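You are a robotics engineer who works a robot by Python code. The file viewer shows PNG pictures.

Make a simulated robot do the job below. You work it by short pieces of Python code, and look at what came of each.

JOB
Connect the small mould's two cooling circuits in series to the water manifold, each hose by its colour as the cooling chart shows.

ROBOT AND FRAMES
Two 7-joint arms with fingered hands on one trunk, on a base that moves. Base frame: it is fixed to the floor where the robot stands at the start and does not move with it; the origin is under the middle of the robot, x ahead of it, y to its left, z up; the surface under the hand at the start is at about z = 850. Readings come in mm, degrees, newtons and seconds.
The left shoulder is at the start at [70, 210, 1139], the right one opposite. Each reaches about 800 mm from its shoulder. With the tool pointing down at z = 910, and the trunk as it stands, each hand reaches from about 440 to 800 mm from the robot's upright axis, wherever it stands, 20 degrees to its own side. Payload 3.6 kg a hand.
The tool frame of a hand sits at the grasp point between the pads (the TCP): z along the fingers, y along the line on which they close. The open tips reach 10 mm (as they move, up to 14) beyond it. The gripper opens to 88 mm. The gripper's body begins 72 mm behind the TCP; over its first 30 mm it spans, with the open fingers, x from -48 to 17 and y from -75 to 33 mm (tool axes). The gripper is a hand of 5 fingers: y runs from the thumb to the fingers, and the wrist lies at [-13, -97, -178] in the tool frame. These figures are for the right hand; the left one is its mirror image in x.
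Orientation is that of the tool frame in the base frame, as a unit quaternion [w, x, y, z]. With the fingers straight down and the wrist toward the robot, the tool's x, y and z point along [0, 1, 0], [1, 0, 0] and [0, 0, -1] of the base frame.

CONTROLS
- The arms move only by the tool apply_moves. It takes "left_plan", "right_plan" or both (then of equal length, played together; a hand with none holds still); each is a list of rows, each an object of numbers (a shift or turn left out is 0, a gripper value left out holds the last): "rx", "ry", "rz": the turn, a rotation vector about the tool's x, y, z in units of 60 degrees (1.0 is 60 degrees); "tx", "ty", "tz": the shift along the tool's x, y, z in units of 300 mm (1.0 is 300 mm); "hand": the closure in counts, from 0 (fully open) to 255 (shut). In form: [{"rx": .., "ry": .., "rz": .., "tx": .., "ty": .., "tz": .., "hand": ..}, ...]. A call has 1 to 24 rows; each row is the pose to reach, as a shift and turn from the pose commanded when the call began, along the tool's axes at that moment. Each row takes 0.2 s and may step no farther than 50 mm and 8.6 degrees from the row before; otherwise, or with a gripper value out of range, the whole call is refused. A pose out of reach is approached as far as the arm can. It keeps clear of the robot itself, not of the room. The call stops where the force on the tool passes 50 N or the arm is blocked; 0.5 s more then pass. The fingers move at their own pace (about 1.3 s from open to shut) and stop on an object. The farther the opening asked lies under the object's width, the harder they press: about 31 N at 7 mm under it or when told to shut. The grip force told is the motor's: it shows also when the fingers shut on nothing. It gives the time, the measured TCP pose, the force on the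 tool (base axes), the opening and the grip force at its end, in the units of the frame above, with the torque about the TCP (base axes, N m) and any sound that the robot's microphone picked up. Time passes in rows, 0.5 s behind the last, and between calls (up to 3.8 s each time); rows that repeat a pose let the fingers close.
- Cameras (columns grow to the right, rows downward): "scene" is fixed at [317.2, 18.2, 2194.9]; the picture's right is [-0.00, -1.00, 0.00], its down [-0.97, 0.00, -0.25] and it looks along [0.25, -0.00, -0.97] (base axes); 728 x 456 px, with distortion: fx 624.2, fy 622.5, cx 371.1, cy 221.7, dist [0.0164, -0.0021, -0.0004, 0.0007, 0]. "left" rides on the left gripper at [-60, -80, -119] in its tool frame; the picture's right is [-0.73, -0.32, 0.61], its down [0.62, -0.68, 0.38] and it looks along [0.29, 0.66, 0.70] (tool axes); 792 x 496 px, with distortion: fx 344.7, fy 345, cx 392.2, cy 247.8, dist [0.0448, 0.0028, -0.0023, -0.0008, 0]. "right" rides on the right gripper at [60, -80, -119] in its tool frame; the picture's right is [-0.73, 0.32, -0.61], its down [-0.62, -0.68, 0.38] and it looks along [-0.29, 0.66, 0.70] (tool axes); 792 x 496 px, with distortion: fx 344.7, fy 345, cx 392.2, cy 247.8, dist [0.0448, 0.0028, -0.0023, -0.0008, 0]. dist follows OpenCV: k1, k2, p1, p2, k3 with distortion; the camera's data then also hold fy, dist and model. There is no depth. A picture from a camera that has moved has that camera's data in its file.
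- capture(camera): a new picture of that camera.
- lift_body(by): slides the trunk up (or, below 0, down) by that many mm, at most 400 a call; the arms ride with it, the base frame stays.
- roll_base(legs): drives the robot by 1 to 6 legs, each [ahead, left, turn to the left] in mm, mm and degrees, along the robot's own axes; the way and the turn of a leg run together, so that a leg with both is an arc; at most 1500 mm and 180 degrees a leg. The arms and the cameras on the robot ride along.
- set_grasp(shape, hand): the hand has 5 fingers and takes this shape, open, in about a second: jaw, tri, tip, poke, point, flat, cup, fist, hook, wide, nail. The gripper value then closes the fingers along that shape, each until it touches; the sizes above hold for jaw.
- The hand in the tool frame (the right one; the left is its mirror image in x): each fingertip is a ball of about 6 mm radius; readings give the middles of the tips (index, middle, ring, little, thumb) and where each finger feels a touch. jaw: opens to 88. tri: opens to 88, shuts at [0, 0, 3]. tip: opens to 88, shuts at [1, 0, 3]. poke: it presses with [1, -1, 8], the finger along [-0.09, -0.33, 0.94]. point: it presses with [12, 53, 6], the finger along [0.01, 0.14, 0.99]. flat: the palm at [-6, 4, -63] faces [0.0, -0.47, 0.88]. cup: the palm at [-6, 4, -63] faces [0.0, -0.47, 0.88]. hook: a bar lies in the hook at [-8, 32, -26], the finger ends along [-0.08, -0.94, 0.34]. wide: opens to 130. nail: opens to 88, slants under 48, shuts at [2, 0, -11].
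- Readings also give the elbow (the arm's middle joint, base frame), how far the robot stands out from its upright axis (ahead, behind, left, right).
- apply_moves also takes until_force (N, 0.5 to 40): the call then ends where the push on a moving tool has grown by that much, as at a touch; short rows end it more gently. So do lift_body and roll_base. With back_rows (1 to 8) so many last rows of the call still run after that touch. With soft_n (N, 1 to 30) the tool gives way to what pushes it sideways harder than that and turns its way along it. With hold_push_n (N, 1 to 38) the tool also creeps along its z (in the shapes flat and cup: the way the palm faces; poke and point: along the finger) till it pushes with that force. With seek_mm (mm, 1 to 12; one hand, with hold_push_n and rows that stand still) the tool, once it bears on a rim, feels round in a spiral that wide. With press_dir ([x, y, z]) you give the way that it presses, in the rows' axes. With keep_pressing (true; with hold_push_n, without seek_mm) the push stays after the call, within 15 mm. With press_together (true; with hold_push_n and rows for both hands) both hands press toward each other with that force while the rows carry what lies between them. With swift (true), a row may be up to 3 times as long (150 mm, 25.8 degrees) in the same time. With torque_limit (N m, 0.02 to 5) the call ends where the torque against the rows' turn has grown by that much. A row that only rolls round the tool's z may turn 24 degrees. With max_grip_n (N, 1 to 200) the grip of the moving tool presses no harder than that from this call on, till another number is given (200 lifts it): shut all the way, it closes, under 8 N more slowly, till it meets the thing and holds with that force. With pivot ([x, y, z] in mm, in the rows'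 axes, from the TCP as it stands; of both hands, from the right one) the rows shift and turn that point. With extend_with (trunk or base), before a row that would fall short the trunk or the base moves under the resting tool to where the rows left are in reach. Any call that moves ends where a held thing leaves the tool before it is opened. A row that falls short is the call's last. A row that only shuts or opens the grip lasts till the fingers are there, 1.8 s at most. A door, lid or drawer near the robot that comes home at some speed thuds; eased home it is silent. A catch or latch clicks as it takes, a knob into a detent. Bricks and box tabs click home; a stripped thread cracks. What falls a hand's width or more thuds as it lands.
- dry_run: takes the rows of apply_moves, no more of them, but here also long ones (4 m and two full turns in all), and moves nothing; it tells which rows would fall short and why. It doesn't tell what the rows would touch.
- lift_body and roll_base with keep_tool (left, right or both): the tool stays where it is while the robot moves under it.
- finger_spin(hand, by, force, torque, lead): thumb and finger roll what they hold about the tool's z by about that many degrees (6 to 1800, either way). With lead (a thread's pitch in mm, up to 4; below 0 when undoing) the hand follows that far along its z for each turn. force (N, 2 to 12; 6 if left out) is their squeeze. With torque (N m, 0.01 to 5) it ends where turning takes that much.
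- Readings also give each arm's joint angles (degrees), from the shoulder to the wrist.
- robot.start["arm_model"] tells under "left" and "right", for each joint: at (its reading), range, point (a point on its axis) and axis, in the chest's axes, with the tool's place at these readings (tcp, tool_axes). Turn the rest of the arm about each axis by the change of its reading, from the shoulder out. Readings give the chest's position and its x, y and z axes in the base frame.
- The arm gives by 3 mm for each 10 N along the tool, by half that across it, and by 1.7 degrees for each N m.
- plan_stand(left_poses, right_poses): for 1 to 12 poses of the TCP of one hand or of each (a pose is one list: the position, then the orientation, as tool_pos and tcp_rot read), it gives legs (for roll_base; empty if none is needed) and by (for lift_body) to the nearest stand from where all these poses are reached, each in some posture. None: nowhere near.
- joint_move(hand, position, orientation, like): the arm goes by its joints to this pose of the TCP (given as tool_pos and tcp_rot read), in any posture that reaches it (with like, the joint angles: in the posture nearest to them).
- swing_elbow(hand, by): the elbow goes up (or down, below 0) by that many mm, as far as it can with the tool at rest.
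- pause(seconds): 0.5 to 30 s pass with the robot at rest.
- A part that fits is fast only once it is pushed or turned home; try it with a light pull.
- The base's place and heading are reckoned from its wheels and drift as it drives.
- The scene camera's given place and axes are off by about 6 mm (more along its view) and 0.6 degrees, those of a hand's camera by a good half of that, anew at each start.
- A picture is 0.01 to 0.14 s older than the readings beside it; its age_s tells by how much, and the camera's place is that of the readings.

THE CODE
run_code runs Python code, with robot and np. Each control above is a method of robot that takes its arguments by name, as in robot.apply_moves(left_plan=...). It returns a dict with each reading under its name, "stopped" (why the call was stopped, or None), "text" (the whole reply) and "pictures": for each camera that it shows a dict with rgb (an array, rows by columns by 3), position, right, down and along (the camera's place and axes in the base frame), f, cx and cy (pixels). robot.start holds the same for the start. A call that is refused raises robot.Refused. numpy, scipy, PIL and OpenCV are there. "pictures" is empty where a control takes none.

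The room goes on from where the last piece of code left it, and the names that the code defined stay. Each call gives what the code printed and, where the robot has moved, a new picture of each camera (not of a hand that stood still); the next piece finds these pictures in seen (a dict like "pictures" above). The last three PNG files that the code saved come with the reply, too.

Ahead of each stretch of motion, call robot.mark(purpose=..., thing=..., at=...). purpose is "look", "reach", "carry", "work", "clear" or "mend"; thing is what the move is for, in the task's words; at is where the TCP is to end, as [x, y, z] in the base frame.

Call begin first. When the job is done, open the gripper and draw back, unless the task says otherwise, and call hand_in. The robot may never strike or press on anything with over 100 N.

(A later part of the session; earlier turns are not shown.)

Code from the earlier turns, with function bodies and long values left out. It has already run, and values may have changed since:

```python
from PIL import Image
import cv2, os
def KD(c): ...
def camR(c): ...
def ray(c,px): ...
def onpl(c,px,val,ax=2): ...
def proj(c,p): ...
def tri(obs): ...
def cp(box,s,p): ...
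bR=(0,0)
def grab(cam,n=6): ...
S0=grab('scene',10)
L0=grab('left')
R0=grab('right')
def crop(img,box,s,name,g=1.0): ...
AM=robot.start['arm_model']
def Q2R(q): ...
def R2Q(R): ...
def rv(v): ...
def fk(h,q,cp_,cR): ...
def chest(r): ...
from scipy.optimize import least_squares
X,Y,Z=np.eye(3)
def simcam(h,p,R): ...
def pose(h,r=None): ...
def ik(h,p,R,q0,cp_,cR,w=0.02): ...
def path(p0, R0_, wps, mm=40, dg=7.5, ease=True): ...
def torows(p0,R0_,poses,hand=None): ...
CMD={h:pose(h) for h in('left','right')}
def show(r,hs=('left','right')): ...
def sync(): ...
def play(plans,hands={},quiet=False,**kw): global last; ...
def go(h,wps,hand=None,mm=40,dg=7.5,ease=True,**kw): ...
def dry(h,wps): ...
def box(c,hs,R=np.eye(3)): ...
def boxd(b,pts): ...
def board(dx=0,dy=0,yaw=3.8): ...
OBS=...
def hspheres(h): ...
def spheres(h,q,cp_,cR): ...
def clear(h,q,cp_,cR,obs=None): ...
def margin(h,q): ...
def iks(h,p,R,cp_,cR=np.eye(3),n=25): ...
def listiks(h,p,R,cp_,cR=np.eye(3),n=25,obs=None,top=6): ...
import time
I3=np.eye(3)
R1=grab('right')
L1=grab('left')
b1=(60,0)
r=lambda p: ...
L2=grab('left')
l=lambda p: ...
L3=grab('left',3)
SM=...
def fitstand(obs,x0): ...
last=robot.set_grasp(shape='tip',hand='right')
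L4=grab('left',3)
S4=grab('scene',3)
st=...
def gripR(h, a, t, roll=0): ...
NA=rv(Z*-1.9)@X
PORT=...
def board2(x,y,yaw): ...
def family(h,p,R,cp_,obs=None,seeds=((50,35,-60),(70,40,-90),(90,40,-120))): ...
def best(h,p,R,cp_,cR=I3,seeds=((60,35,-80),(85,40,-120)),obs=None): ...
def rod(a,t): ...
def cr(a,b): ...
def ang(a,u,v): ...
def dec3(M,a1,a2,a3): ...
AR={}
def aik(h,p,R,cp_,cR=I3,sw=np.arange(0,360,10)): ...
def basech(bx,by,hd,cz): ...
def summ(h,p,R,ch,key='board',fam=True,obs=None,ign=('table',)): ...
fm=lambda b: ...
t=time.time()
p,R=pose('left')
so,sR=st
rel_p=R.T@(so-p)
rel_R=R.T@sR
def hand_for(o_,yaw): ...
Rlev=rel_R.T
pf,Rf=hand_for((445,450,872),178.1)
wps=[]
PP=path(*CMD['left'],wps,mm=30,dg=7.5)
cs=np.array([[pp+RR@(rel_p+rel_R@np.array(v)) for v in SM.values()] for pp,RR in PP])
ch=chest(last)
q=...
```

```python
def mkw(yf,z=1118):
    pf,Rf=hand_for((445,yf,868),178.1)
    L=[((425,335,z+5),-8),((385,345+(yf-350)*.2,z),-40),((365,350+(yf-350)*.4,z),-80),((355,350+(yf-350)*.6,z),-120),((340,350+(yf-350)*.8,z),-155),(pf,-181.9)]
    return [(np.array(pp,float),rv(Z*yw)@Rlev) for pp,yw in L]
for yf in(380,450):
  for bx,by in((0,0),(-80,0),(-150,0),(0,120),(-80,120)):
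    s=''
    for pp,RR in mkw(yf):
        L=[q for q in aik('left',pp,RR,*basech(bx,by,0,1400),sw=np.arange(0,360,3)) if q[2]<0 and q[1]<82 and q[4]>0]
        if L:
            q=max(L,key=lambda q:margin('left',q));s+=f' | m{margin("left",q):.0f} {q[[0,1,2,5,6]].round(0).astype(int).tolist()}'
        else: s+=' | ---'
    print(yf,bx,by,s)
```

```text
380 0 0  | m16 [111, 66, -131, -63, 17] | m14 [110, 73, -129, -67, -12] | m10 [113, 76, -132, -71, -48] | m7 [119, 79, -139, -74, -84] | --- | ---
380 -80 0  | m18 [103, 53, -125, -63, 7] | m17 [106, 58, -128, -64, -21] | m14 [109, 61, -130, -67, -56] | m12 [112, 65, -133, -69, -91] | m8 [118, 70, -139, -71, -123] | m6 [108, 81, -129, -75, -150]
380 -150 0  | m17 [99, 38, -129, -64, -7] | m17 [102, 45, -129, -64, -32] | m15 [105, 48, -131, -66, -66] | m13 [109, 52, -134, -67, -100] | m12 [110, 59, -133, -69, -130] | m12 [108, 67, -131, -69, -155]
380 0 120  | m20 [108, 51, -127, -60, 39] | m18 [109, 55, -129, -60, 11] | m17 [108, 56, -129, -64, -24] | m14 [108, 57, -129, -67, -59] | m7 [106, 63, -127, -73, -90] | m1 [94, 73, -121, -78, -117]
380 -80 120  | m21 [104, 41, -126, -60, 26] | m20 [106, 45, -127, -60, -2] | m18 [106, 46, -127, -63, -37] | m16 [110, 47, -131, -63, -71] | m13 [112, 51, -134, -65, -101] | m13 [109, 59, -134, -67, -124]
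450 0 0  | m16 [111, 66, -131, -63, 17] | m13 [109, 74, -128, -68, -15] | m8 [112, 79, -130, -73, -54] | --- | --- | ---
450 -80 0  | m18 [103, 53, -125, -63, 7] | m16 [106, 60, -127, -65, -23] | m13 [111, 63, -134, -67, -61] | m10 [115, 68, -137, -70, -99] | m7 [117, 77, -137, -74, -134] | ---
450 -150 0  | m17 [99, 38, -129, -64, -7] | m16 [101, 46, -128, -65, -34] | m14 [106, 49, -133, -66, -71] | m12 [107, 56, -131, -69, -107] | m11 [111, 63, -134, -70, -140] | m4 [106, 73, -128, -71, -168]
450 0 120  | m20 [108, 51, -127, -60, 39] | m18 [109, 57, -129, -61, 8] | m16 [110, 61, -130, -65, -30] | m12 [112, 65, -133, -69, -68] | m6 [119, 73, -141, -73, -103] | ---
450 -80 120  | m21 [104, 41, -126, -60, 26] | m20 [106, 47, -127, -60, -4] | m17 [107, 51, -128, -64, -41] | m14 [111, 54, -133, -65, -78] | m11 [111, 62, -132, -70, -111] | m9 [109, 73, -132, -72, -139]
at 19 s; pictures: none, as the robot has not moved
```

```python
robot.mark(purpose='carry',thing='card stand that blocks the ports',at=[316,410,1087])
last=robot.lift_body(by=30);last=robot.roll_base(legs=[[-140,0,0]]);show(last);sync()
L5=grab('left',3);R5=grab('right',3);S5=grab('scene',3)
wps=[(np.array(pp,float),rv(Z*yw)@Rlev) for pp,yw in (((365,335,1130),-20),((370,360,1120),-60),((360,380,1118),-110),((340,395,1116),-155),(hand_for((447,405,868),178.1)[0],-181.9))]
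dry('left',wps);print(last['left_touch'])
```

```text
t 22.4 stopped: None base [-144.0, 1.5, 0.0] chest [-138.0, 1.2, 1399.8]
  left [318.7, 315.6, 1155.0] F [-0.5, -1.0, -2.8] T [-0.04, -0.04, 0.0] w 0.3 g 30.9 q [109.1, 63.4, -122.2, 103.8, 91.4, -67.3, 30.5] el [84.0, 476.5, 1434.9]
  right [412.2, -123.2, 1032.7] F [-0.7, -0.5, 0.4] T [-0.01, -0.05, 0.0] w 87.7 g 0.1 q [53.3, 36.7, -71.7, 60.5, 126.6, -51.2, -27.3] el [145.9, -372.6, 1252.5]
  | left_touch: [[-5.8, 0.1, 3.6], [8.9, -1.8, 2.8], [23.6, -3.4, 0.3], -, [-0.4, -4.3, 1.3]]
left hand would fall short: row 5 (row 5: joint 7 at its end (1 is at the shoulder); short by 2.0 mm and 27.0 degrees; another posture of the arm reaches the last pose; with extend_with the robot looks for a place from which the rows are in reach)
left fingertips at the last pose, as now bent (base frame): [[322.0, 413.0, 1094.0], [321.0, 399.0, 1095.0], [317.0, 384.0, 1098.0], [310.0, 374.0, 1106.0], [328.0, 407.0, 1101.0]]
[[-5.8, 0.1, 3.6], [8.9, -1.8, 2.8], [23.6, -3.4, 0.3], None, [-0.4, -4.3, 1.3]]
at 22 s; pictures: scene, right, left
```

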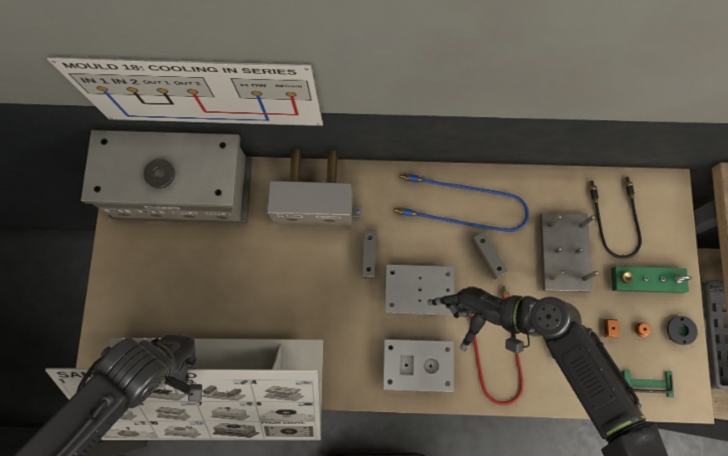

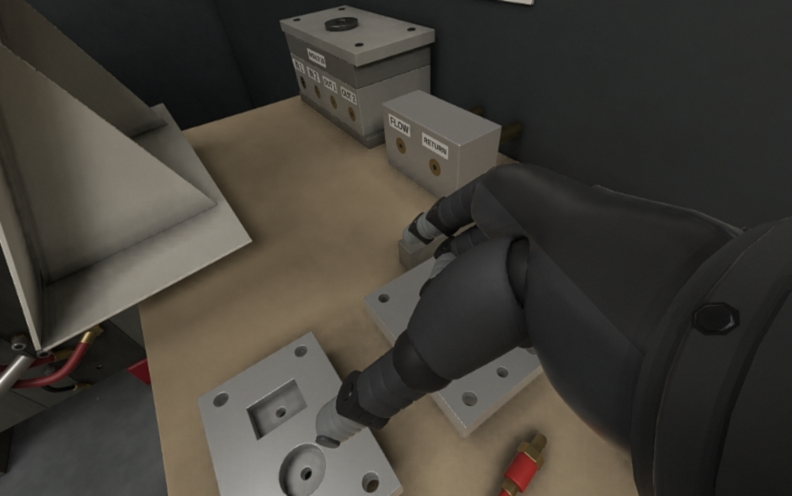

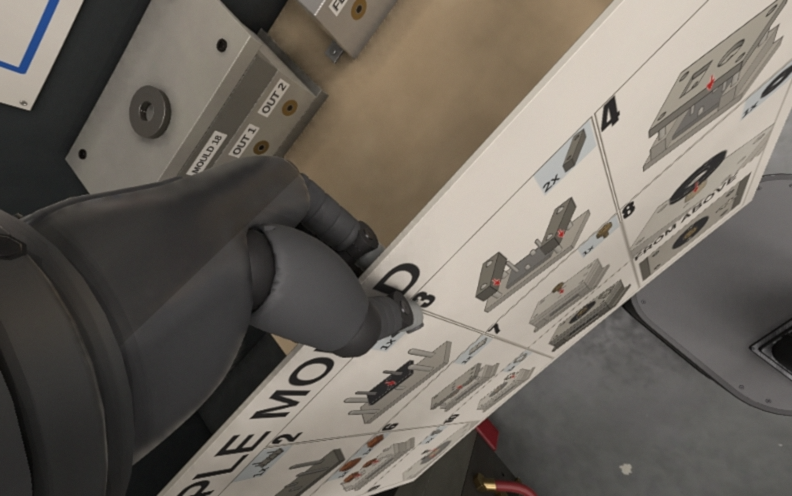

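```python
go('left',wps[:3],dg=6)
print(last['left_touch'])
d=robot.dry_run(left_plan=torows(*CMD['left'],wps[3:]))['text'];print(d)
if 'every row' in d: go('left',wps[3:],dg=6)
L6=grab('left',3);R6=grab('right',3);S6=grab('scene',3)
crop(S6['rgb'],(0,250,360,456),4,'b.png',.6)
```

```text
t 27.0 stopped: None base [-143.9, 1.5, 0.0] chest [-135.2, 0.5, 1398.5]
  left [362.5, 379.5, 1116.1] F [-0.1, 0.0, -2.5] T [-0.09, 0.03, -0.01] w 0.3 g 31.0 q [97.7, 57.2, -116.1, 87.2, 98.7, -74.6, -90.7] el [115.9, 455.4, 1411.1]
  | left_touch: [[-4.5, 0.0, 4.0], [8.2, -2.7, 3.8], [22.0, -4.2, 1.4], -, [1.6, -3.6, 2.3]]
  | left joints allow a turn about the tool's z of: [40.0, -130.0]
[[-4.5, 0.0, 4.0], [8.2, -2.7, 3.8], [22.0, -4.2, 1.4], None, [1.6, -3.6, 2.3]]
every row is in reach
left fingertips at the last pose, as now bent (base frame): [[321.0, 413.0, 1095.0], [321.0, 399.0, 1095.0], [317.0, 385.0, 1097.0], [310.0, 374.0, 1106.0], [328.0, 407.0, 1101.0]]
t 30.3 stopped: None base [-143.9, 1.5, 0.0] chest [-136.5, 2.0, 1403.5]
  left [321.1, 408.5, 1097.8] F [-0.1, -0.5, -2.8] T [0.01, 0.11, -0.01] w 0.3 g 30.9 q [98.5, 72.6, -119.1, 102.9, 85.2, -73.5, -159.0] el [47.4, 495.9, 1404.0]
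  | left_touch: [[-4.8, 0.0, 3.8], [9.2, -1.9, 3.3], [23.1, -3.9, 0.2], -, [1.4, -4.0, 0.9]]
  | left joints allow a turn about the tool's z of: [50.0, -120.0]
at 30 s; pictures: scene, left, b.png
```

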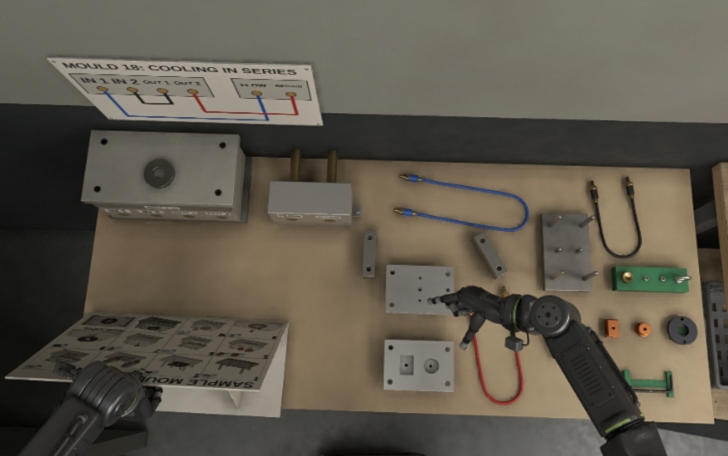

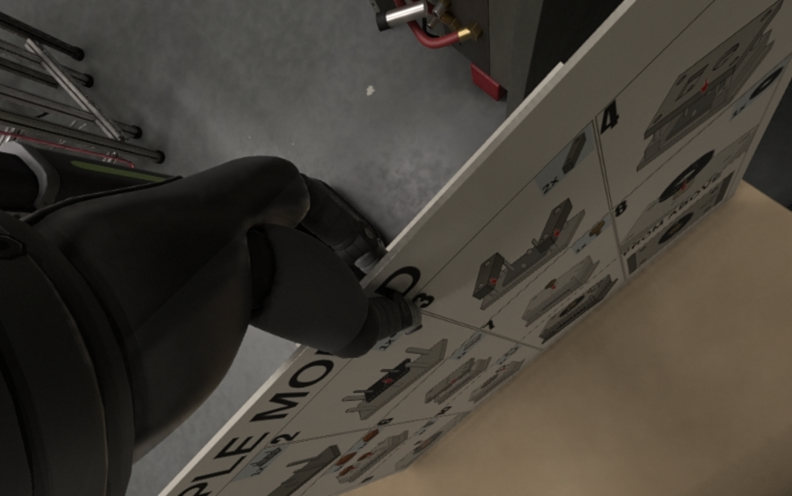

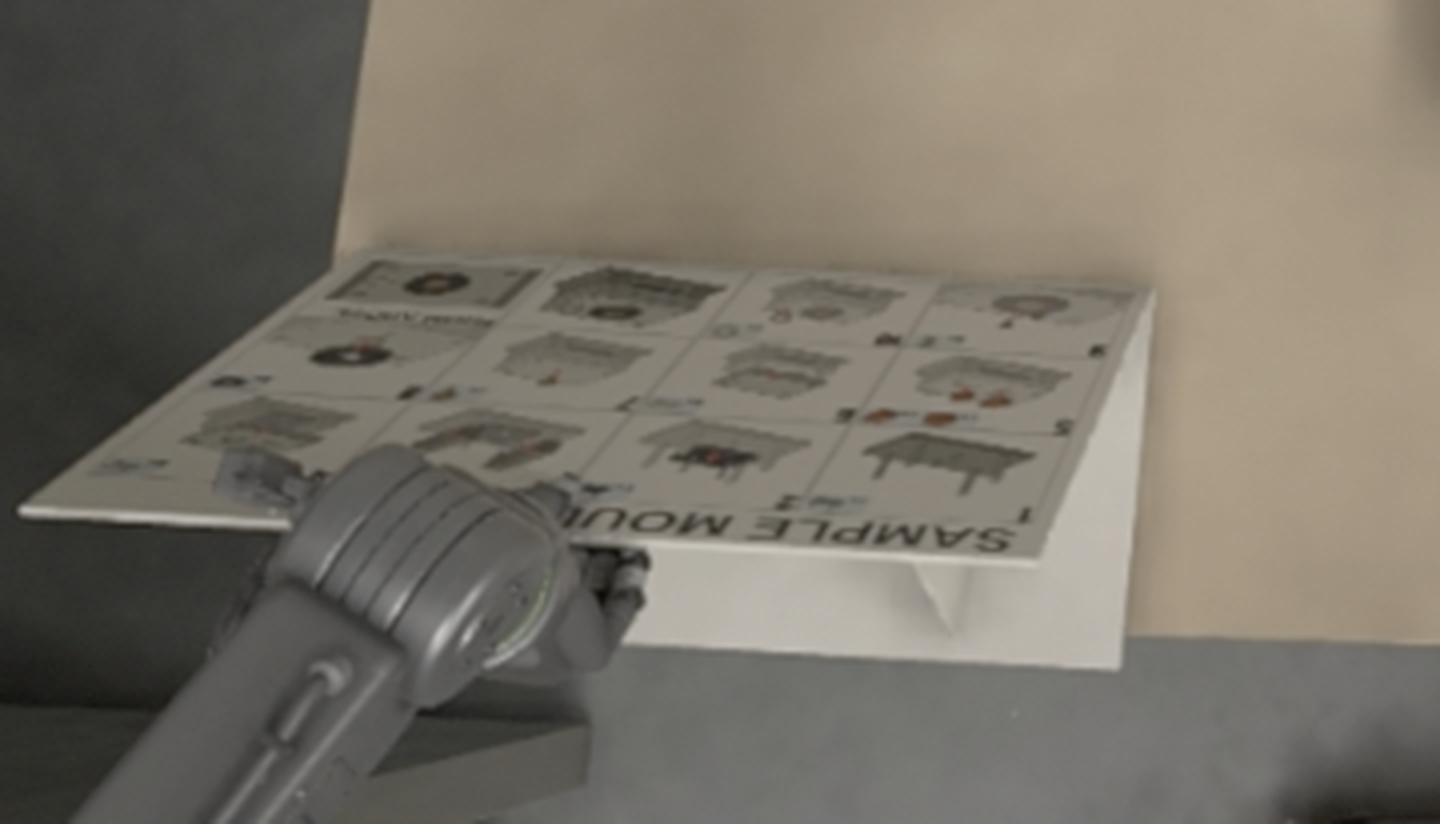

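```python
o6=(0,250)
st=fitstand([('FL',S6,cp(o6,4,(1156,290))),('TR',S6,cp(o6,4,(20,512))),('TL',S6,cp(o6,4,(1038,562))),('BL',S6,cp(o6,4,(1120,667))),('FR',S6,cp(o6,4,(362,250))),('FR',L6,(740,198)),('BR',L6,(561,62))],[447,405,868,0,0,178])
p,R=CMD['left']
go('left',[(p-Z*22,R)],mm=4,ease=False,until_force=3)
last=robot.pause(seconds=0.5);print(last['left_mean force'],last['left_wrist_torque'],last['left_tool_pos'])
```

```text
org [447.2 403.2 871.2] ypr [177.5  -3.6   0.1] res 2.6
{'FR': [456.0, 614.0, 871.0], 'FL': [438.0, 192.0, 872.0], 'TR': [325.0, 620.0, 1137.0], 'TL': [306.0, 199.0, 1138.0], 'BR': [267.0, 622.0, 885.0], 'BL': [249.0, 201.0, 886.0]}
t 31.9 stopped: stopped in row 6 (left hand): the force on the tool changed by as much as was asked; the commanded pose now lies on the row's line, as far along as the tool got base [-143.9, 1.5, 0.0] chest [-136.1, 2.1, 1403.4]
  left [322.0, 408.0, 1084.9] F [-0.4, 0.8, -1.8] T [-0.01, 0.05, -0.02] w 0.3 g 31.4 q [96.5, 71.8, -119.1, 102.0, 84.5, -71.5, -158.8] el [50.0, 492.3, 1404.3]
  | left_touch: [[-4.8, -1.6, 3.1], [8.8, -2.6, 2.8], [23.3, -4.0, 0.0], -, [1.4, -3.7, 1.8]]
  | left joints allow a turn about the tool's z of: [60.0, -110.0]
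  | stopped in row 6 (left hand): the force on the tool changed by as much as was asked; the commanded pose now lies on the row's line, as far along as the tool got
[-0.12, -0.21, -2.23] [-0.01, 0.03, 0.04] [322.3, 406.7, 1086.3]
at 32 s; pictures: scene, left
```

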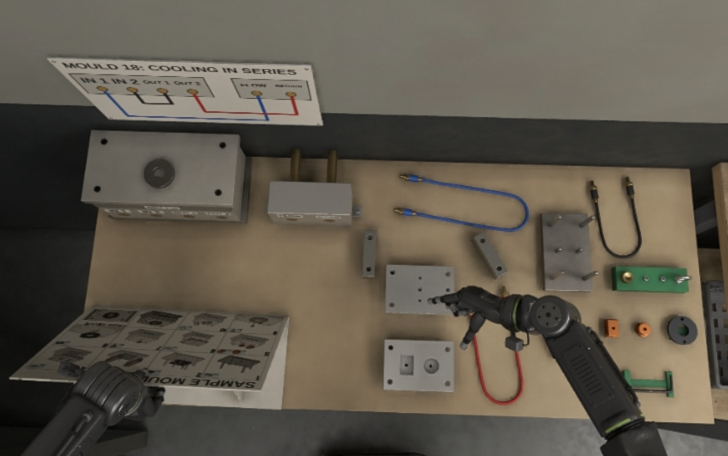

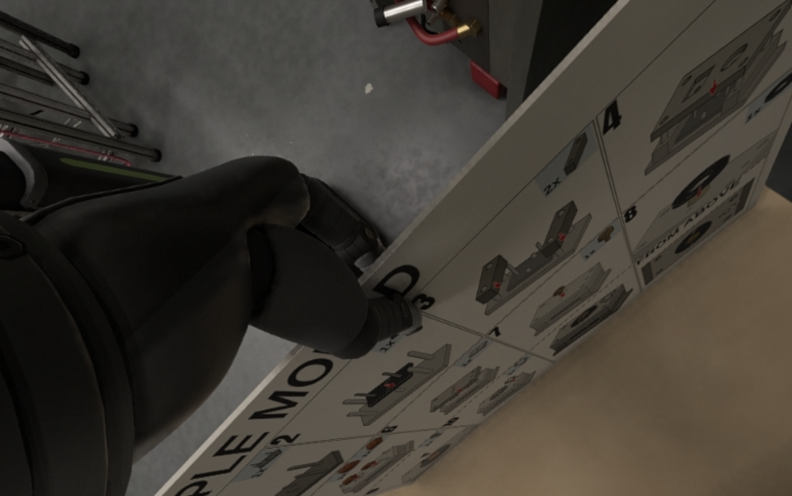

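```python
S7=grab('scene',3);L7=grab('left',3)
st=fitstand([('FL',S7,(289.5,317)),('TR',S7,(8.7,378)),('TL',S7,(261,390.5)),('BL',S7,(281,410)),('FR',S7,(95.5,307)),('FR',L7,(752,207))],[447,405,868,0,0,178])
p,R=CMD['left']
go('left',[(p-Z*3,R)],mm=2,ease=False,until_force=4)
print(last['left_contact_force'])
p,R=CMD['left'];STAND_PARK=(p.copy(),R.copy())
robot.mark(purpose='clear',thing='card stand that blocks the ports',at=[float(x) for x in p-R[:,2]*70])
play({'left':[(p,R)]},{'left':110})
go('left',[(p-R[:,2]*70,R)],mm=25)
S8=grab('scene',3);crop(S8['rgb'],(0,250,360,456),4,'b.png',.6)
```

```text
org [460.8 405.3 851.4] ypr [177.2  -0.5   0.4] res 3.8
{'FR': [471.0, 616.0, 850.0], 'FL': [450.0, 195.0, 853.0], 'TR': [325.0, 625.0, 1109.0], 'TL': [304.0, 203.0, 1112.0], 'BR': [281.0, 625.0, 854.0], 'BL': [261.0, 204.0, 856.0]}
t 33.7 stopped: stopped in row 2 (left hand): the force on the tool changed by as much as was asked; the commanded pose now lies on the row's line, as far along as the tool got base [-143.9, 1.5, 0.0] chest [-136.5, 1.5, 1403.0]
  left [320.9, 408.8, 1085.7] F [-0.2, 0.5, 0.3] T [-0.03, 0.04, 0.0] w 0.3 g 31.3 q [96.4, 71.9, -119.0, 102.0, 84.4, -71.5, -158.7] el [51.8, 493.7, 1403.1]
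  | left_touch: [[-5.2, -1.5, 3.2], [9.0, -2.7, 2.1], [22.1, -6.0, 1.7], -, [0.9, -5.1, 2.4]]
  | left joints allow a turn about the tool's z of: [60.0, -110.0]
  | stopped in row 2 (left hand): the force on the tool changed by as much as was asked; the commanded pose now lies on the row's line, as far along as the tool got
[-0.2, 0.5, 0.3]
t 35.5 stopped: None base [-143.9, 1.5, 0.0] chest [-136.2, 1.2, 1403.0]
  left [321.1, 408.5, 1085.7] F [0.7, 0.3, 0.1] T [0.0, -0.01, 0.0] w 49.4 g 0.1 q [96.3, 71.9, -119.0, 102.1, 84.4, -71.4, -158.6] el [51.8, 493.7, 1403.1]
  | left_mean force: [-0.04, 0.48, 0.14]
  | right_mean force: [0.04, -0.13, 0.0]
  | left joints allow a turn about the tool's z of: [60.0, -110.0]
t 36.7 stopped: None base [-143.9, 1.5, 0.0] chest [-136.9, 1.5, 1405.1]
  left [281.7, 412.3, 1143.7] F [0.5, -0.3, 0.1] T [-0.03, -0.01, 0.0] w 49.5 g 0.0 q [104.7, 82.0, -117.4, 113.6, 84.2, -81.7, -158.0] el [-1.9, 510.3, 1408.9]
  | left joints allow a turn about the tool's z of: [30.0, -220.0]
at 37 s; pictures: scene, left, b.png
```

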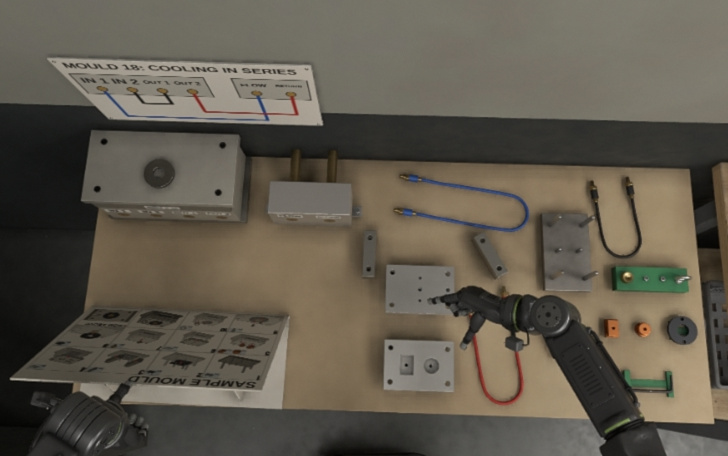

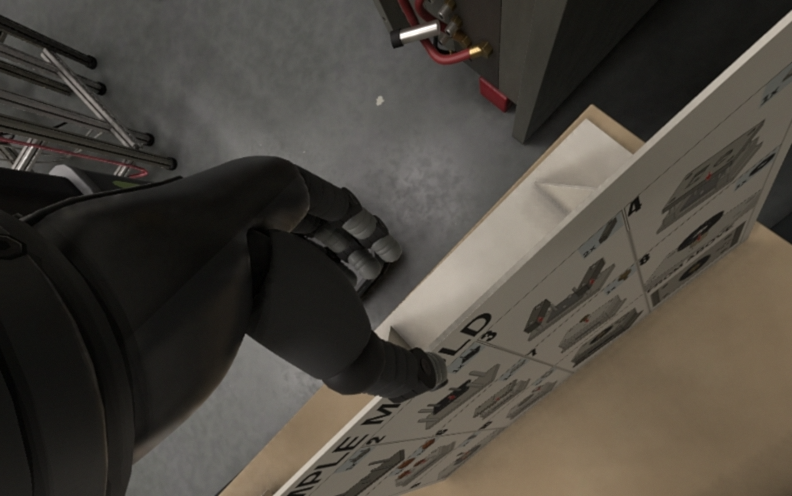

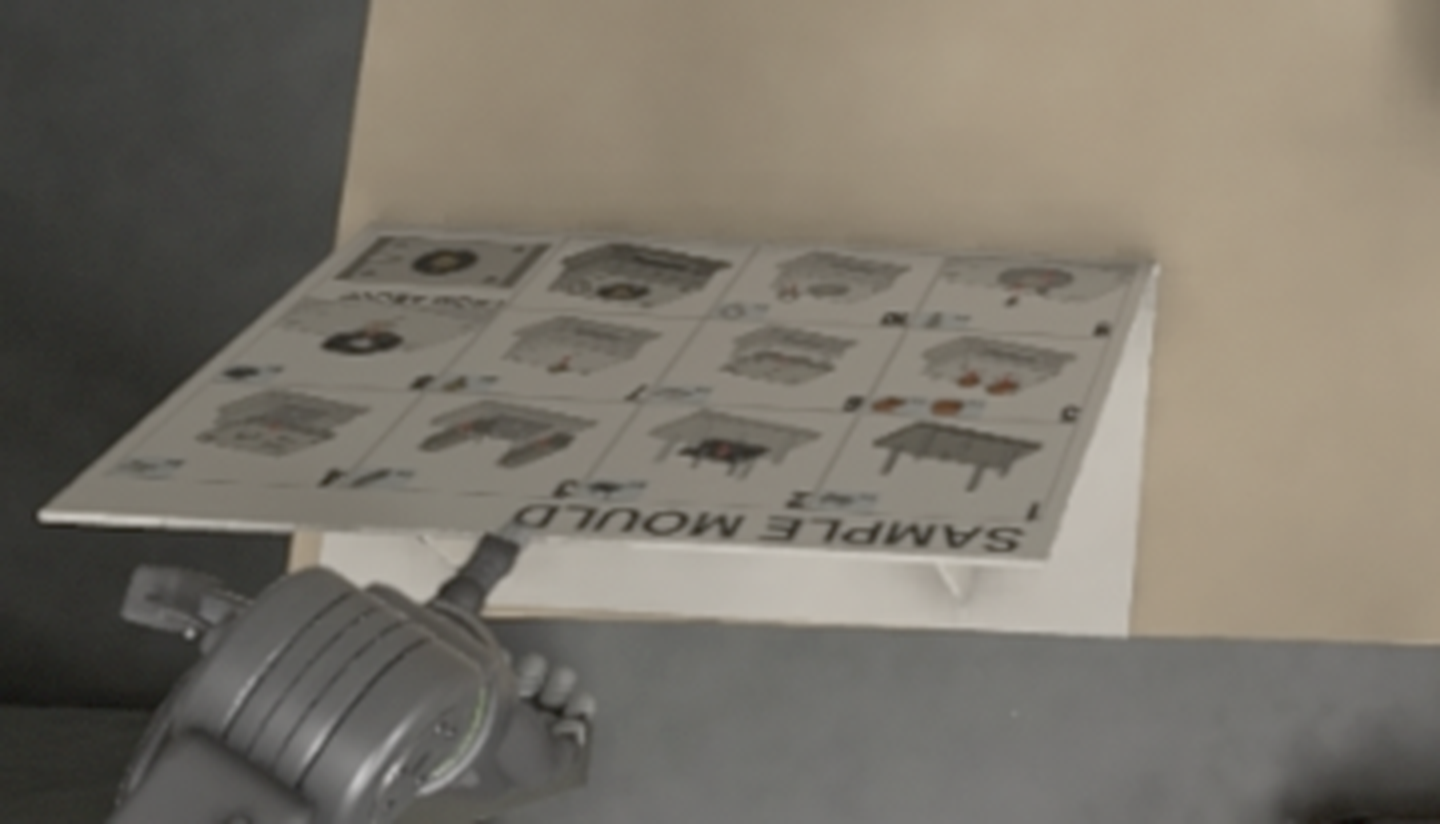

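```python
L8=grab('left',3)
LM=dict(mFR=(680,319,1004),mBR=(780,316,1004),mFL=(689,559,1004),mBL=(789,556,1004),sp1=(613,17,888),
 IN1=(662,542,903),IN2=(660,472,903),OUT1=(657,402,903),OUT2=(655,332,903),FLOW=(649,182,903),RET=(646,101,903))
for k,px,z in (('sp2',(368.5,269),888),('p1',(392.5,272.5),872),('p2',(447.5,274),872),('p3',(391.7,305),872),('p4',(447.5,306.3),872),('c1',(390.7,347.6),872),('c2',(447.4,349.3),872),('c3',(389.8,381.7),872),('c4',(447.4,383.3),872),('q1',(482.6,240.6),888),('q2',(499.2,268.2),888)):
    LM[k]=tuple(onpl(S0,px,z)+np.array([-3,-2,0]))
PIC=dict(S=S5,R0=R0,R1=R1,R5=R5,L0=L0,L1=L1,L2=L2,L3=L3,L4=L4,L5=L5)
def sheet(items,name,half=16,s=4,ncol=12,g=.7):
    T=[]
    for lab,c,px in items:
        M=np.array([[s,0,half*s-s*px[0]],[0,s,half*s-s*px[1]]],float)
        t=cv2.warpAffine(c['rgb'],M,(2*half*s,2*half*s),flags=cv2.INTER_CUBIC);t=np.ascontiguousarray((255*(t/255.)**g).astype(np.uint8))
        cv2.drawMarker(t,(half*s,half*s),(0,255,0),cv2.MARKER_CROSS,7,1);cv2.putText(t,lab,(2,12),0,.42,(255,255,0),1);T.append(t)
    while len(T)%ncol:T.append(np.zeros_like(T[0]))
    Image.fromarray(np.vstack([np.hstack(T[i:i+ncol]) for i in range(0,len(T),ncol)])).save(name)
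def blob(c,px,kind,rad):
    im=c['rgb'].astype(float);H,W=im.shape[:2];x0,y0=int(round(px[0])),int(round(px[1]));r=int(rad)
    if x0-r<0 or y0-r<0 or x0+r>=W or y0+r>=H: return None
    a=cv2.resize(im[y0-r:y0+r+1,x0-r:x0+r+1],None,fx=4,fy=4,interpolation=cv2.INTER_CUBIC)
    if kind=='dark': v=-a.mean(2)
    else: v=(a[...,0]-a[...,2])/(a.sum(2)+10)
    bg=np.median(v);th=bg+.45*(np.percentile(v,99.5)-bg);m=(v>th).astype(np.uint8)
    cs,_=cv2.findContours(m,cv2.RETR_EXTERNAL,cv2.CHAIN_APPROX_NONE);best=None
    for k in cs:
        hl=cv2.convexHull(k);M=cv2.moments(hl)
        if M['m00']<40 or k.min()<=0 or k.max()>=m.shape[0]-1: continue
        cc=np.array([M['m10'],M['m01']])/M['m00'];d=np.linalg.norm(cc-m.shape[0]/2)
        if best is None or d<best[0]:best=(d,cc)
    if best is None: return None
    return (best[1]+.5)/4-.5+np.array([x0-r,y0-r])
OB=[]
for n,c in PIC.items():
    for k,p in LM.items():
        d=(np.array(p)-c['position'])@c['along']
        if d<50: continue
        px=blob(c,proj(c,p),'port' if k.isupper() else 'dark',max(8,(20 if k.isupper() else 14)*c['f']/d+3))
        if px is not None: OB.append((n,k,px))
sheet([(f'{i} {n} {k}',PIC[n],px) for i,(n,k,px) in enumerate(OB)],'a.png');print(len(OB))
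```

```text
96
at 37 s; pictures: a.png
```

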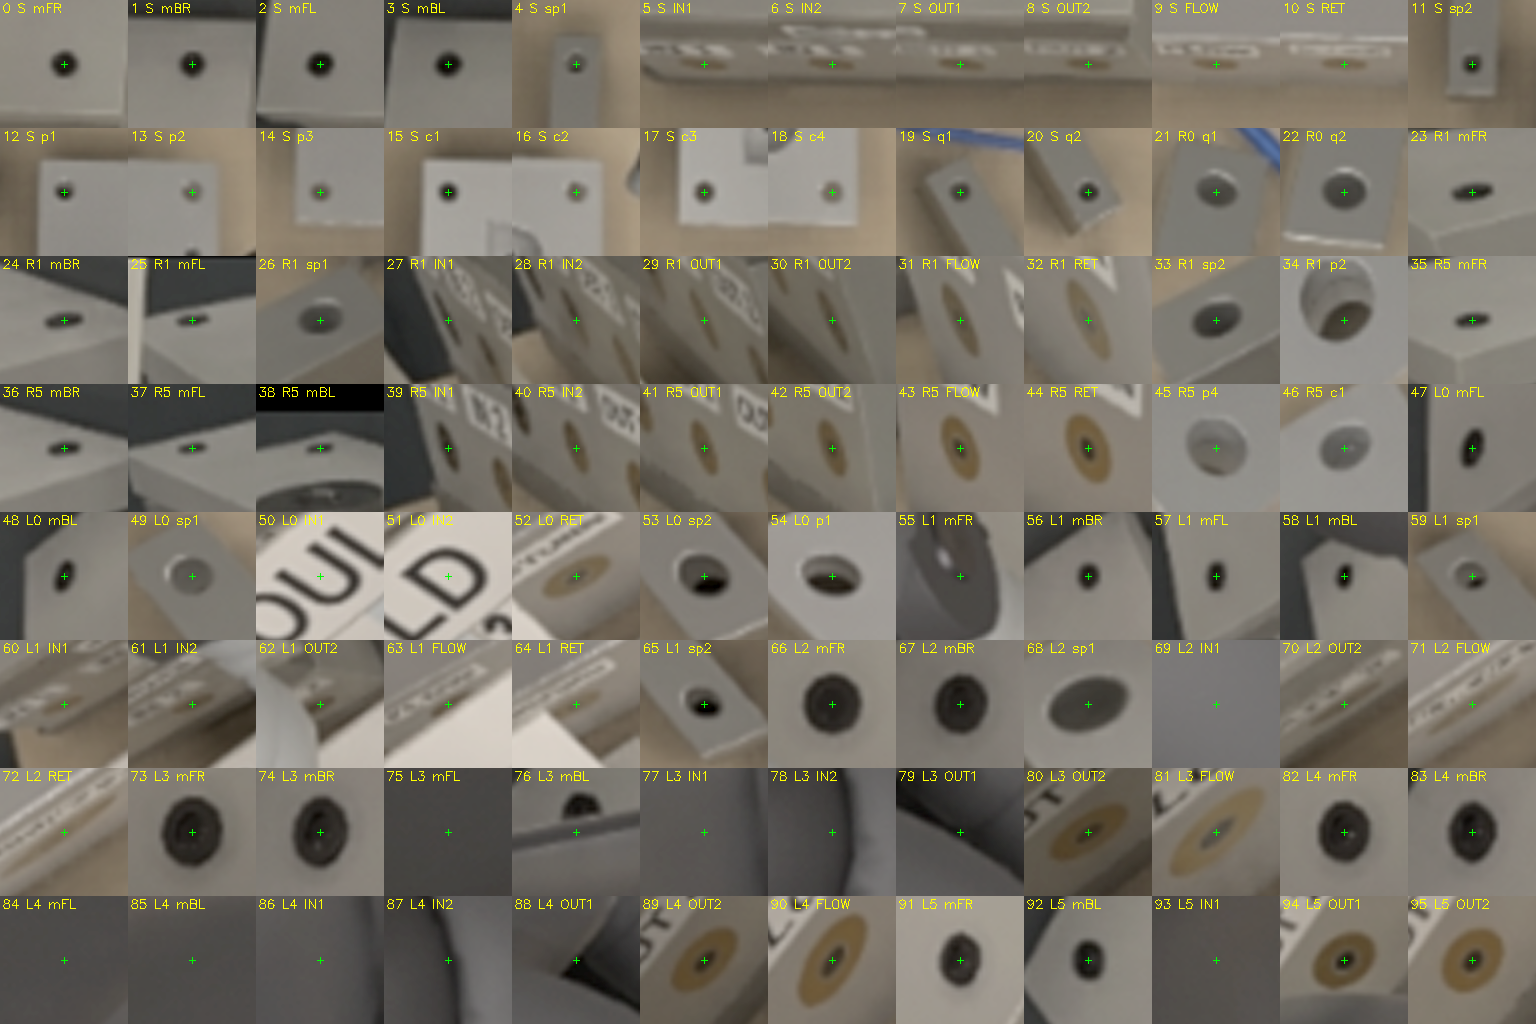

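```python
bad={34,50,51,53,54,55,60,61,62,63,65,69,70,71,72,75,76,77,78,79,84,85,86,87,88,93}
OB=[o_ for i,o_ in enumerate(OB) if i not in bad]
OB+=[('R0','p2',cp(bR,3,(269,703))),('R0','p4',cp(bR,3,(41,850))),('R1','p1',cp(b1,4,(987,1297))),('L0','p1',cp((480,280),4,(897,227))),('L0','p3',cp((480,280),4,(1194,506))),('L0','sp2',cp((480,280),4,(676,303)))]
EP={n:0 for n in PIC};EP['R5']=EP['L5']=1
MOUNT={k:np.zeros(6) for k in 'SRL'};DRIFT={0:np.zeros(3),1:np.zeros(3)}
def corr(c,k,m=None,d=None,j=None):
    # corrected camera; d maps reckoned base frame -> world
    m=MOUNT[k] if m is None else m
    if j is not None: m=m+j
    R=camR(c);p=np.array(c['position'],float)+R@m[:3];R=R@rv(m[3:])
    if d is not None and k!='S':
        Rz=rv(Z*d[2]);p=Rz@p+np.array([d[0],d[1],0]);R=Rz@R
    o_=dict(c);o_['position']=p;o_['right'],o_['down'],o_['along']=R.T;return o_
def bundle(verbose=True):
    ks=sorted({k for n,k,px in OB});ns=sorted({n for n,k,px in OB if n[0]!='S'});es=sorted(set(EP.values())-{0})
    x0=np.concatenate([MOUNT[k] for k in 'SRL']+[DRIFT.get(e,np.zeros(3)) for e in es]+[np.zeros(6*len(ns))]+[np.array(LM[k],float) for k in ks])
    def un(x):
        M={k:x[6*i:6*i+6] for i,k in enumerate('SRL')};i=18;D={0:np.zeros(3)}
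        for e in es:D[e]=x[i:i+3];i+=3
        J={}
        for n in ns:J[n]=x[i:i+6];i+=6
        return M,D,J,dict(zip(ks,x[i:].reshape(-1,3)))
    grp={}
    for n,k,px in OB:grp.setdefault(n,[]).append((k,px))
    def f(x):
        M,D,J,Lk=un(x);r=[]
        for n,g in grp.items():
            c=corr(PIC[n],n[0],M[n[0]],D[EP[n]],J.get(n));r.append(((proj(c,[Lk[k] for k,_ in g]).reshape(-1,2)-np.array([p for _,p in g]))/.35).ravel())
        r.append(M['S']/[6,6,9,.6,.6,.6]);r+= [M[k]/[3,3,4,.35,.35,.35] for k in 'RL']
        r+=[J[n]/[.4,.4,.4,.07,.07,.07] for n in ns];r+=[D[e]/[20,20,2] for e in es]
        r+=[(Lk[k]-LM[k])/40 for k in ks]
        z=np.array([Lk[k][2] for k in('IN1','IN2','OUT1','OUT2')]);r.append((z-z.mean())/.3)
        z=np.array([Lk[k][2] for k in('mFR','mFL','mBR','mBL')]);r.append((z-z.mean())/.3)
        pp=np.array([Lk[k] for k in('IN1','IN2','OUT1','OUT2')]);r.append(np.diff(pp,2,axis=0).ravel()/.2)
        return np.concatenate(r)
    s=least_squares(f,x0,loss='soft_l1',x_scale='jac',max_nfev=30);M,D,J,Lk=un(s.x);MOUNT.update(M);DRIFT.update(D);LM.update(Lk)
    n=2*len(OB);print('rms px',np.sqrt(np.mean(s.fun[:n]**2))*.35,'max',np.abs(s.fun[:n]).max()*.35)
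    print({k:v.round(2).tolist() for k,v in M.items()},{k:v.round(2).tolist() for k,v in D.items()})
    if verbose: print({k:v.round(1).tolist() for k,v in Lk.items()})
t=time.time();bundle();print(time.time()-t)
```

```text
rms px 0.1023759782689055 max 0.6247132837352183
{'S': [1.41, 0.88, 0.83, -0.23, -0.05, 0.05], 'R': [0.91, -0.21, 0.77, -0.06, -0.12, 0.07], 'L': [-1.24, 6.26, 1.23, -0.14, -0.37, -0.15]} {0: [0.0, 0.0, 0.0], 1: [-0.03, -0.93, -0.08]}
{'FLOW': [649.2, 186.8, 900.1], 'IN1': [662.2, 547.2, 899.8], 'IN2': [659.6, 477.4, 899.9], 'OUT1': [657.1, 407.5, 899.9], 'OUT2': [654.6, 337.6, 900.0], 'RET': [646.2, 106.6, 900.1], 'c1': [379.1, -21.4, 887.5], 'c2': [376.2, -139.4, 871.5], 'c3': [311.4, -19.5, 871.9], 'c4': [307.4, -137.5, 871.7], 'mBL': [788.0, 558.7, 1004.3], 'mBR': [779.2, 318.2, 1004.3], 'mFL': [687.2, 562.0, 1004.3], 'mFR': [678.7, 321.6, 1004.1], 'p1': [535.0, -27.0, 893.9], 'p2': [531.5, -143.5, 890.6], 'p3': [466.4, -24.4, 895.5], 'p4': [463.7, -140.7, 888.7], 'q1': [604.7, -221.6, 882.3], 'q2': [544.1, -253.8, 883.2], 'sp1': [611.4, 20.2, 885.9], 'sp2': [543.9, 23.4, 885.6]}
8.853967905044556
at 37 s; pictures: none, as the robot has not moved
```

```python
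NA=rv(Z*-2.08)@X;PORT={k:LM[k].copy() for k in PORT}
EPOCH=1
def C(c,k,e=None): return corr(c,k,d=DRIFT[EPOCH if e is None else e])
Sc=C(S5,'S');R5c=C(R5,'R',1);R0c=C(R0,'R',0)
def ortho(c,ctr,half,s,z,name=None,g=.7,grid=10,ax=None):
    # top view on plane z: up = +x, left = +y
    n=int(2*half*s);u=(np.arange(n)+.5)/s-half;U,V=np.meshgrid(u,u)
    if ax is None: pts=np.stack([ctr[0]-V,ctr[1]-U,np.full_like(U,z)],-1)
    else: pts=np.array(ctr)+U[...,None]*ax[0]-V[...,None]*ax[1]
    px=proj(c,pts.reshape(-1,3)).reshape(n,n,2).astype(np.float32)
    im=cv2.remap(c['rgb'],px[...,0],px[...,1],cv2.INTER_CUBIC);im=np.ascontiguousarray((255*(im/255.)**g).astype(np.uint8))
    c0=ctr if ax is None else (0,0)
    for a in range(int(np.ceil((c0[0]-half)/grid))*grid,int(c0[0]+half)+1,grid):
        v=int((c0[0]-a+half)*s);cv2.putText(im,str(a),(0,v+4),0,.38,(0,0,0),1)
        for b in range(int(np.ceil((c0[1]-half)/grid))*grid,int(c0[1]+half)+1,grid):
            w=int((c0[1]-b+half)*s);cv2.circle(im,(w,v),1,(0,255,255),-1)
    for b in range(int(np.ceil((c0[1]-half)/grid))*grid,int(c0[1]+half)+1,grid):
        w=int((c0[1]-b+half)*s);cv2.putText(im,str(b if ax is None else -b),(w-14,n-4),0,.38,(0,0,0),1)
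    if name: Image.fromarray(im).save(name)
    return im
a=ortho(R5c,(480,-190),40,8,858);b=ortho(R0c,(480,-190),40,8,858);Image.fromarray(np.hstack([a,b])).save('a.png')
a=ortho(Sc,(720,-520),70,5,858);b=ortho(R0c,(720,-520),70,5,858);Image.fromarray(np.hstack([a,b])).save('b.png')
L8c=C(L8,'L');L6c=C(L6,'L')
print('handle',tri([(L8c,(394,40)),(L6c,(381,22)),(R5c,(18,345))]),tri([(L8c,(394,40)),(L6c,(381,22))]))
print('pipe elbow',tri([(L8c,(485,48)),(L6c,(473,32)),(R5c,(97,331))]))
print('red foot',tri([(L8c,(480,78)),(L6c,(472,64)),(R5c,(128,367))]))
print('panel foot',onpl(L8c,(524,143),0),onpl(L8c,(512,137),0),'ladder feet',[onpl(L8c,p,0) for p in((170,163),(148,138),(100,88),(93,62))])
ortho(Sc,(550,-350),330,2,858,'c.png',grid=50);
```

```text
handle (array([-122.6,  640. ,  542.5]), [29.7, 16.1, 45.8]) (array([-275.2,  692.6,  346.4]), [1.0, 1.0])
pipe elbow (array([-54.8, 812.1, 323.3]), [5.9, 6.1, 10.7])
red foot (array([-78.7, 811.8, 129.7]), [4.6, 3.9, 8.3])
panel foot [144.8 768.7   0. ] [ 99.4 761.1   0. ] ladder feet [array([-1043.2,  -235.3,     0. ]), array([-1216.5,  -223.9,     0. ]), array([-1593.8,  -213.9,     0. ]), array([-1702.,  -142.,     0.])]
at 37 s; pictures: a.png, b.png, c.png
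```

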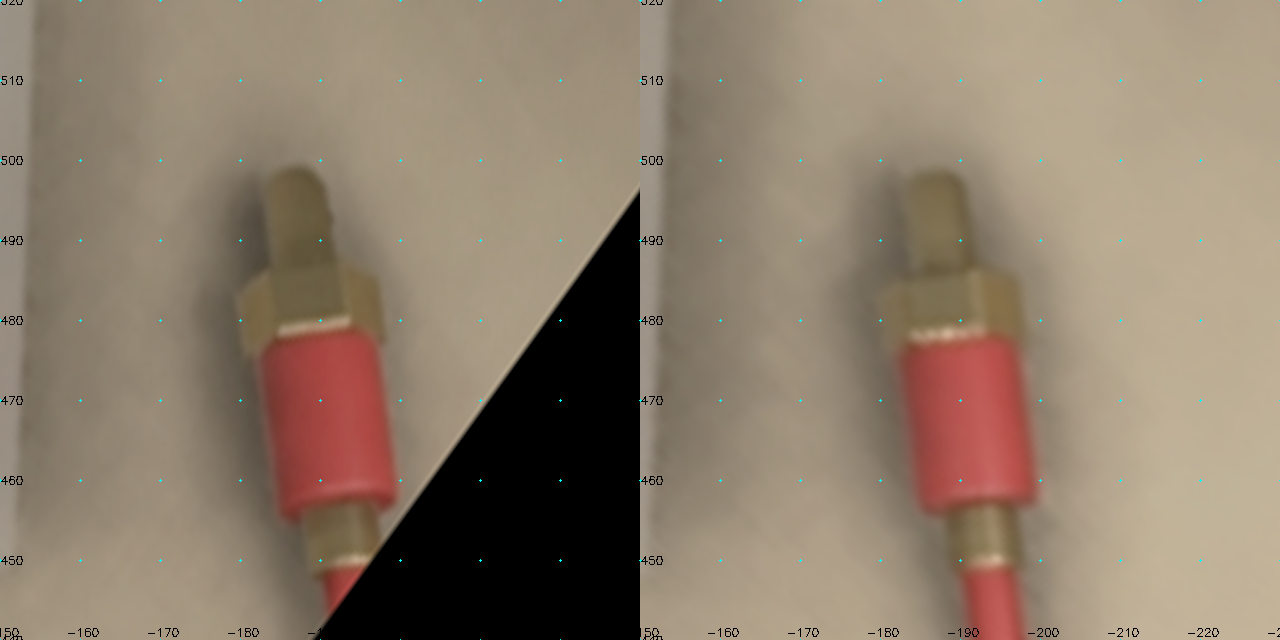

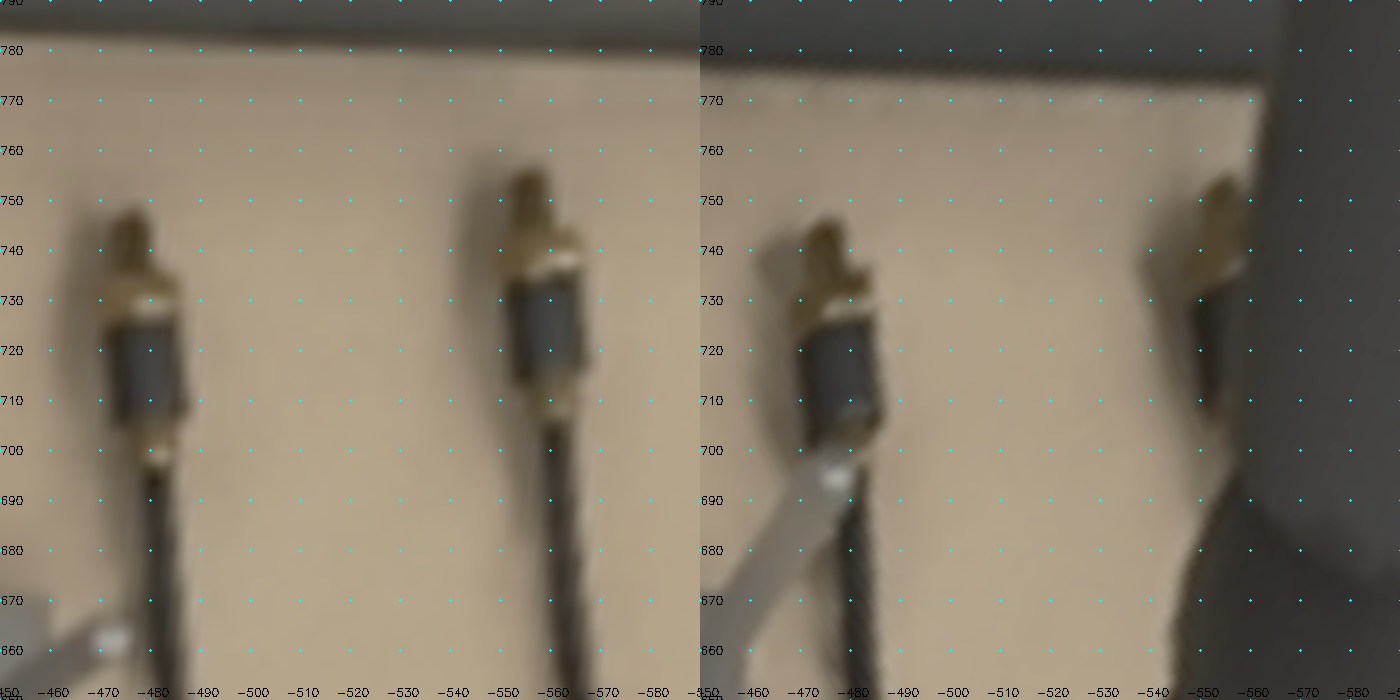

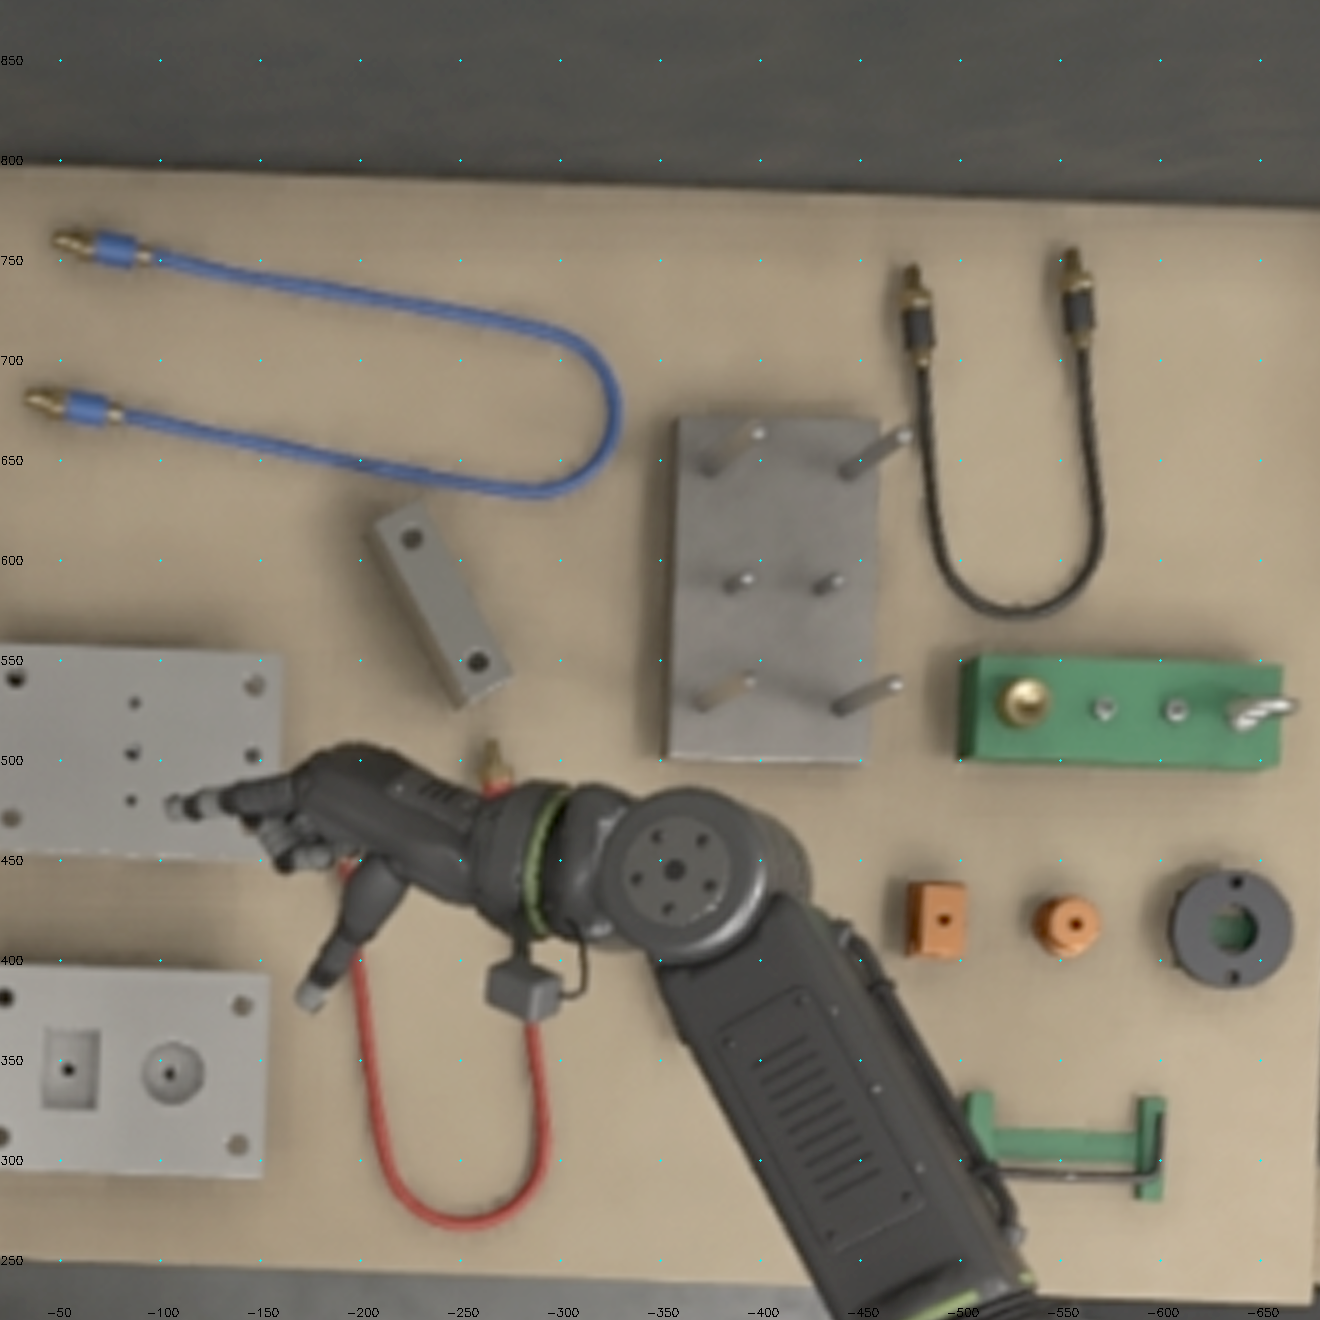

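```python
OBS['board']=board2(461,405,177.2);OBS['panel']=box((-230,1062,1000),(376,300,1000))
OBS['mould']=box((733,440,927),(75,150,77),rv(Z*-2.08));OBS['mani']=box((683,145,900),(35,87,50),rv(Z*-2.08))
OBS['pins']=box((585,-405,892),(85,52,44));OBS['green']=box((520,-570,890),(28,80,45))
aB=rv(Z*5)@X;pBk=np.array([724,-559,859.])
for b in((0,-290,20),(40,-290,15),(60,-290,0),(40,-220,10),(0,-350,20)):
    print('pick',b,[fm(summ('right',pBk,gripR('right',aB,25),basech(*b,cz),key='pins')) for cz in(1200,1250,1300)],'up',[fm(summ('right',(680,-540,1330),gripR('right',aB,25,30),basech(*b,cz))) for cz in(1250,1390)])
for b in((0,300,20),(40,250,15),(40,220,20),(20,200,30),(60,300,0),(60,260,10)):
    print('OUT1',b,[[fm(summ('right',PORT['OUT1']-NA*18,gripR('right',NA,25,ro),basech(*b,cz))) for ro in(35,50)] for cz in(1330,1395)])
```

```text
pick (0, -290, 20) ['m15 c19', 'm8 c19', 'm14 c19'] up ['--------', 'm1 c681']
pick (40, -290, 15) ['m9 c19', 'm9 c19', 'm9 c19'] up ['--------', 'm3 c686']
pick (60, -290, 0) ['m11 c19', 'm8 c19', 'm14 c19'] up ['m2 c676', 'm12 c715']
pick (40, -220, 10) ['m7 c19', 'm11 c19', 'm17 c19'] up ['--------', 'm4 c635']
pick (0, -350, 20) ['m12 c19', 'm10 c19', 'm10 c19'] up ['--------', 'm3 c736']
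OUT1 (0, 300, 20) [['m24 c108', 'm34 c109'], ['m28 c97', 'm34 c110']]
OUT1 (40, 250, 15) [['m20 c102', 'm31 c116'], ['--------', 'm25 c85']]
OUT1 (40, 220, 20) [['m21 c108', 'm31 c123'], ['--------', 'm27 c94']]
OUT1 (20, 200, 30) [['m24 c125', 'm34 c123'], ['m25 c98', 'm37 c123']]
OUT1 (60, 300, 0) [['m11 c45', 'm21 c74'], ['--------', 'm12 c64']]
OUT1 (60, 260, 10) [['m17 c98', 'm28 c110'], ['m5 c74', 'm22 c90']]
at 37 s; pictures: none, as the robot has not moved
```

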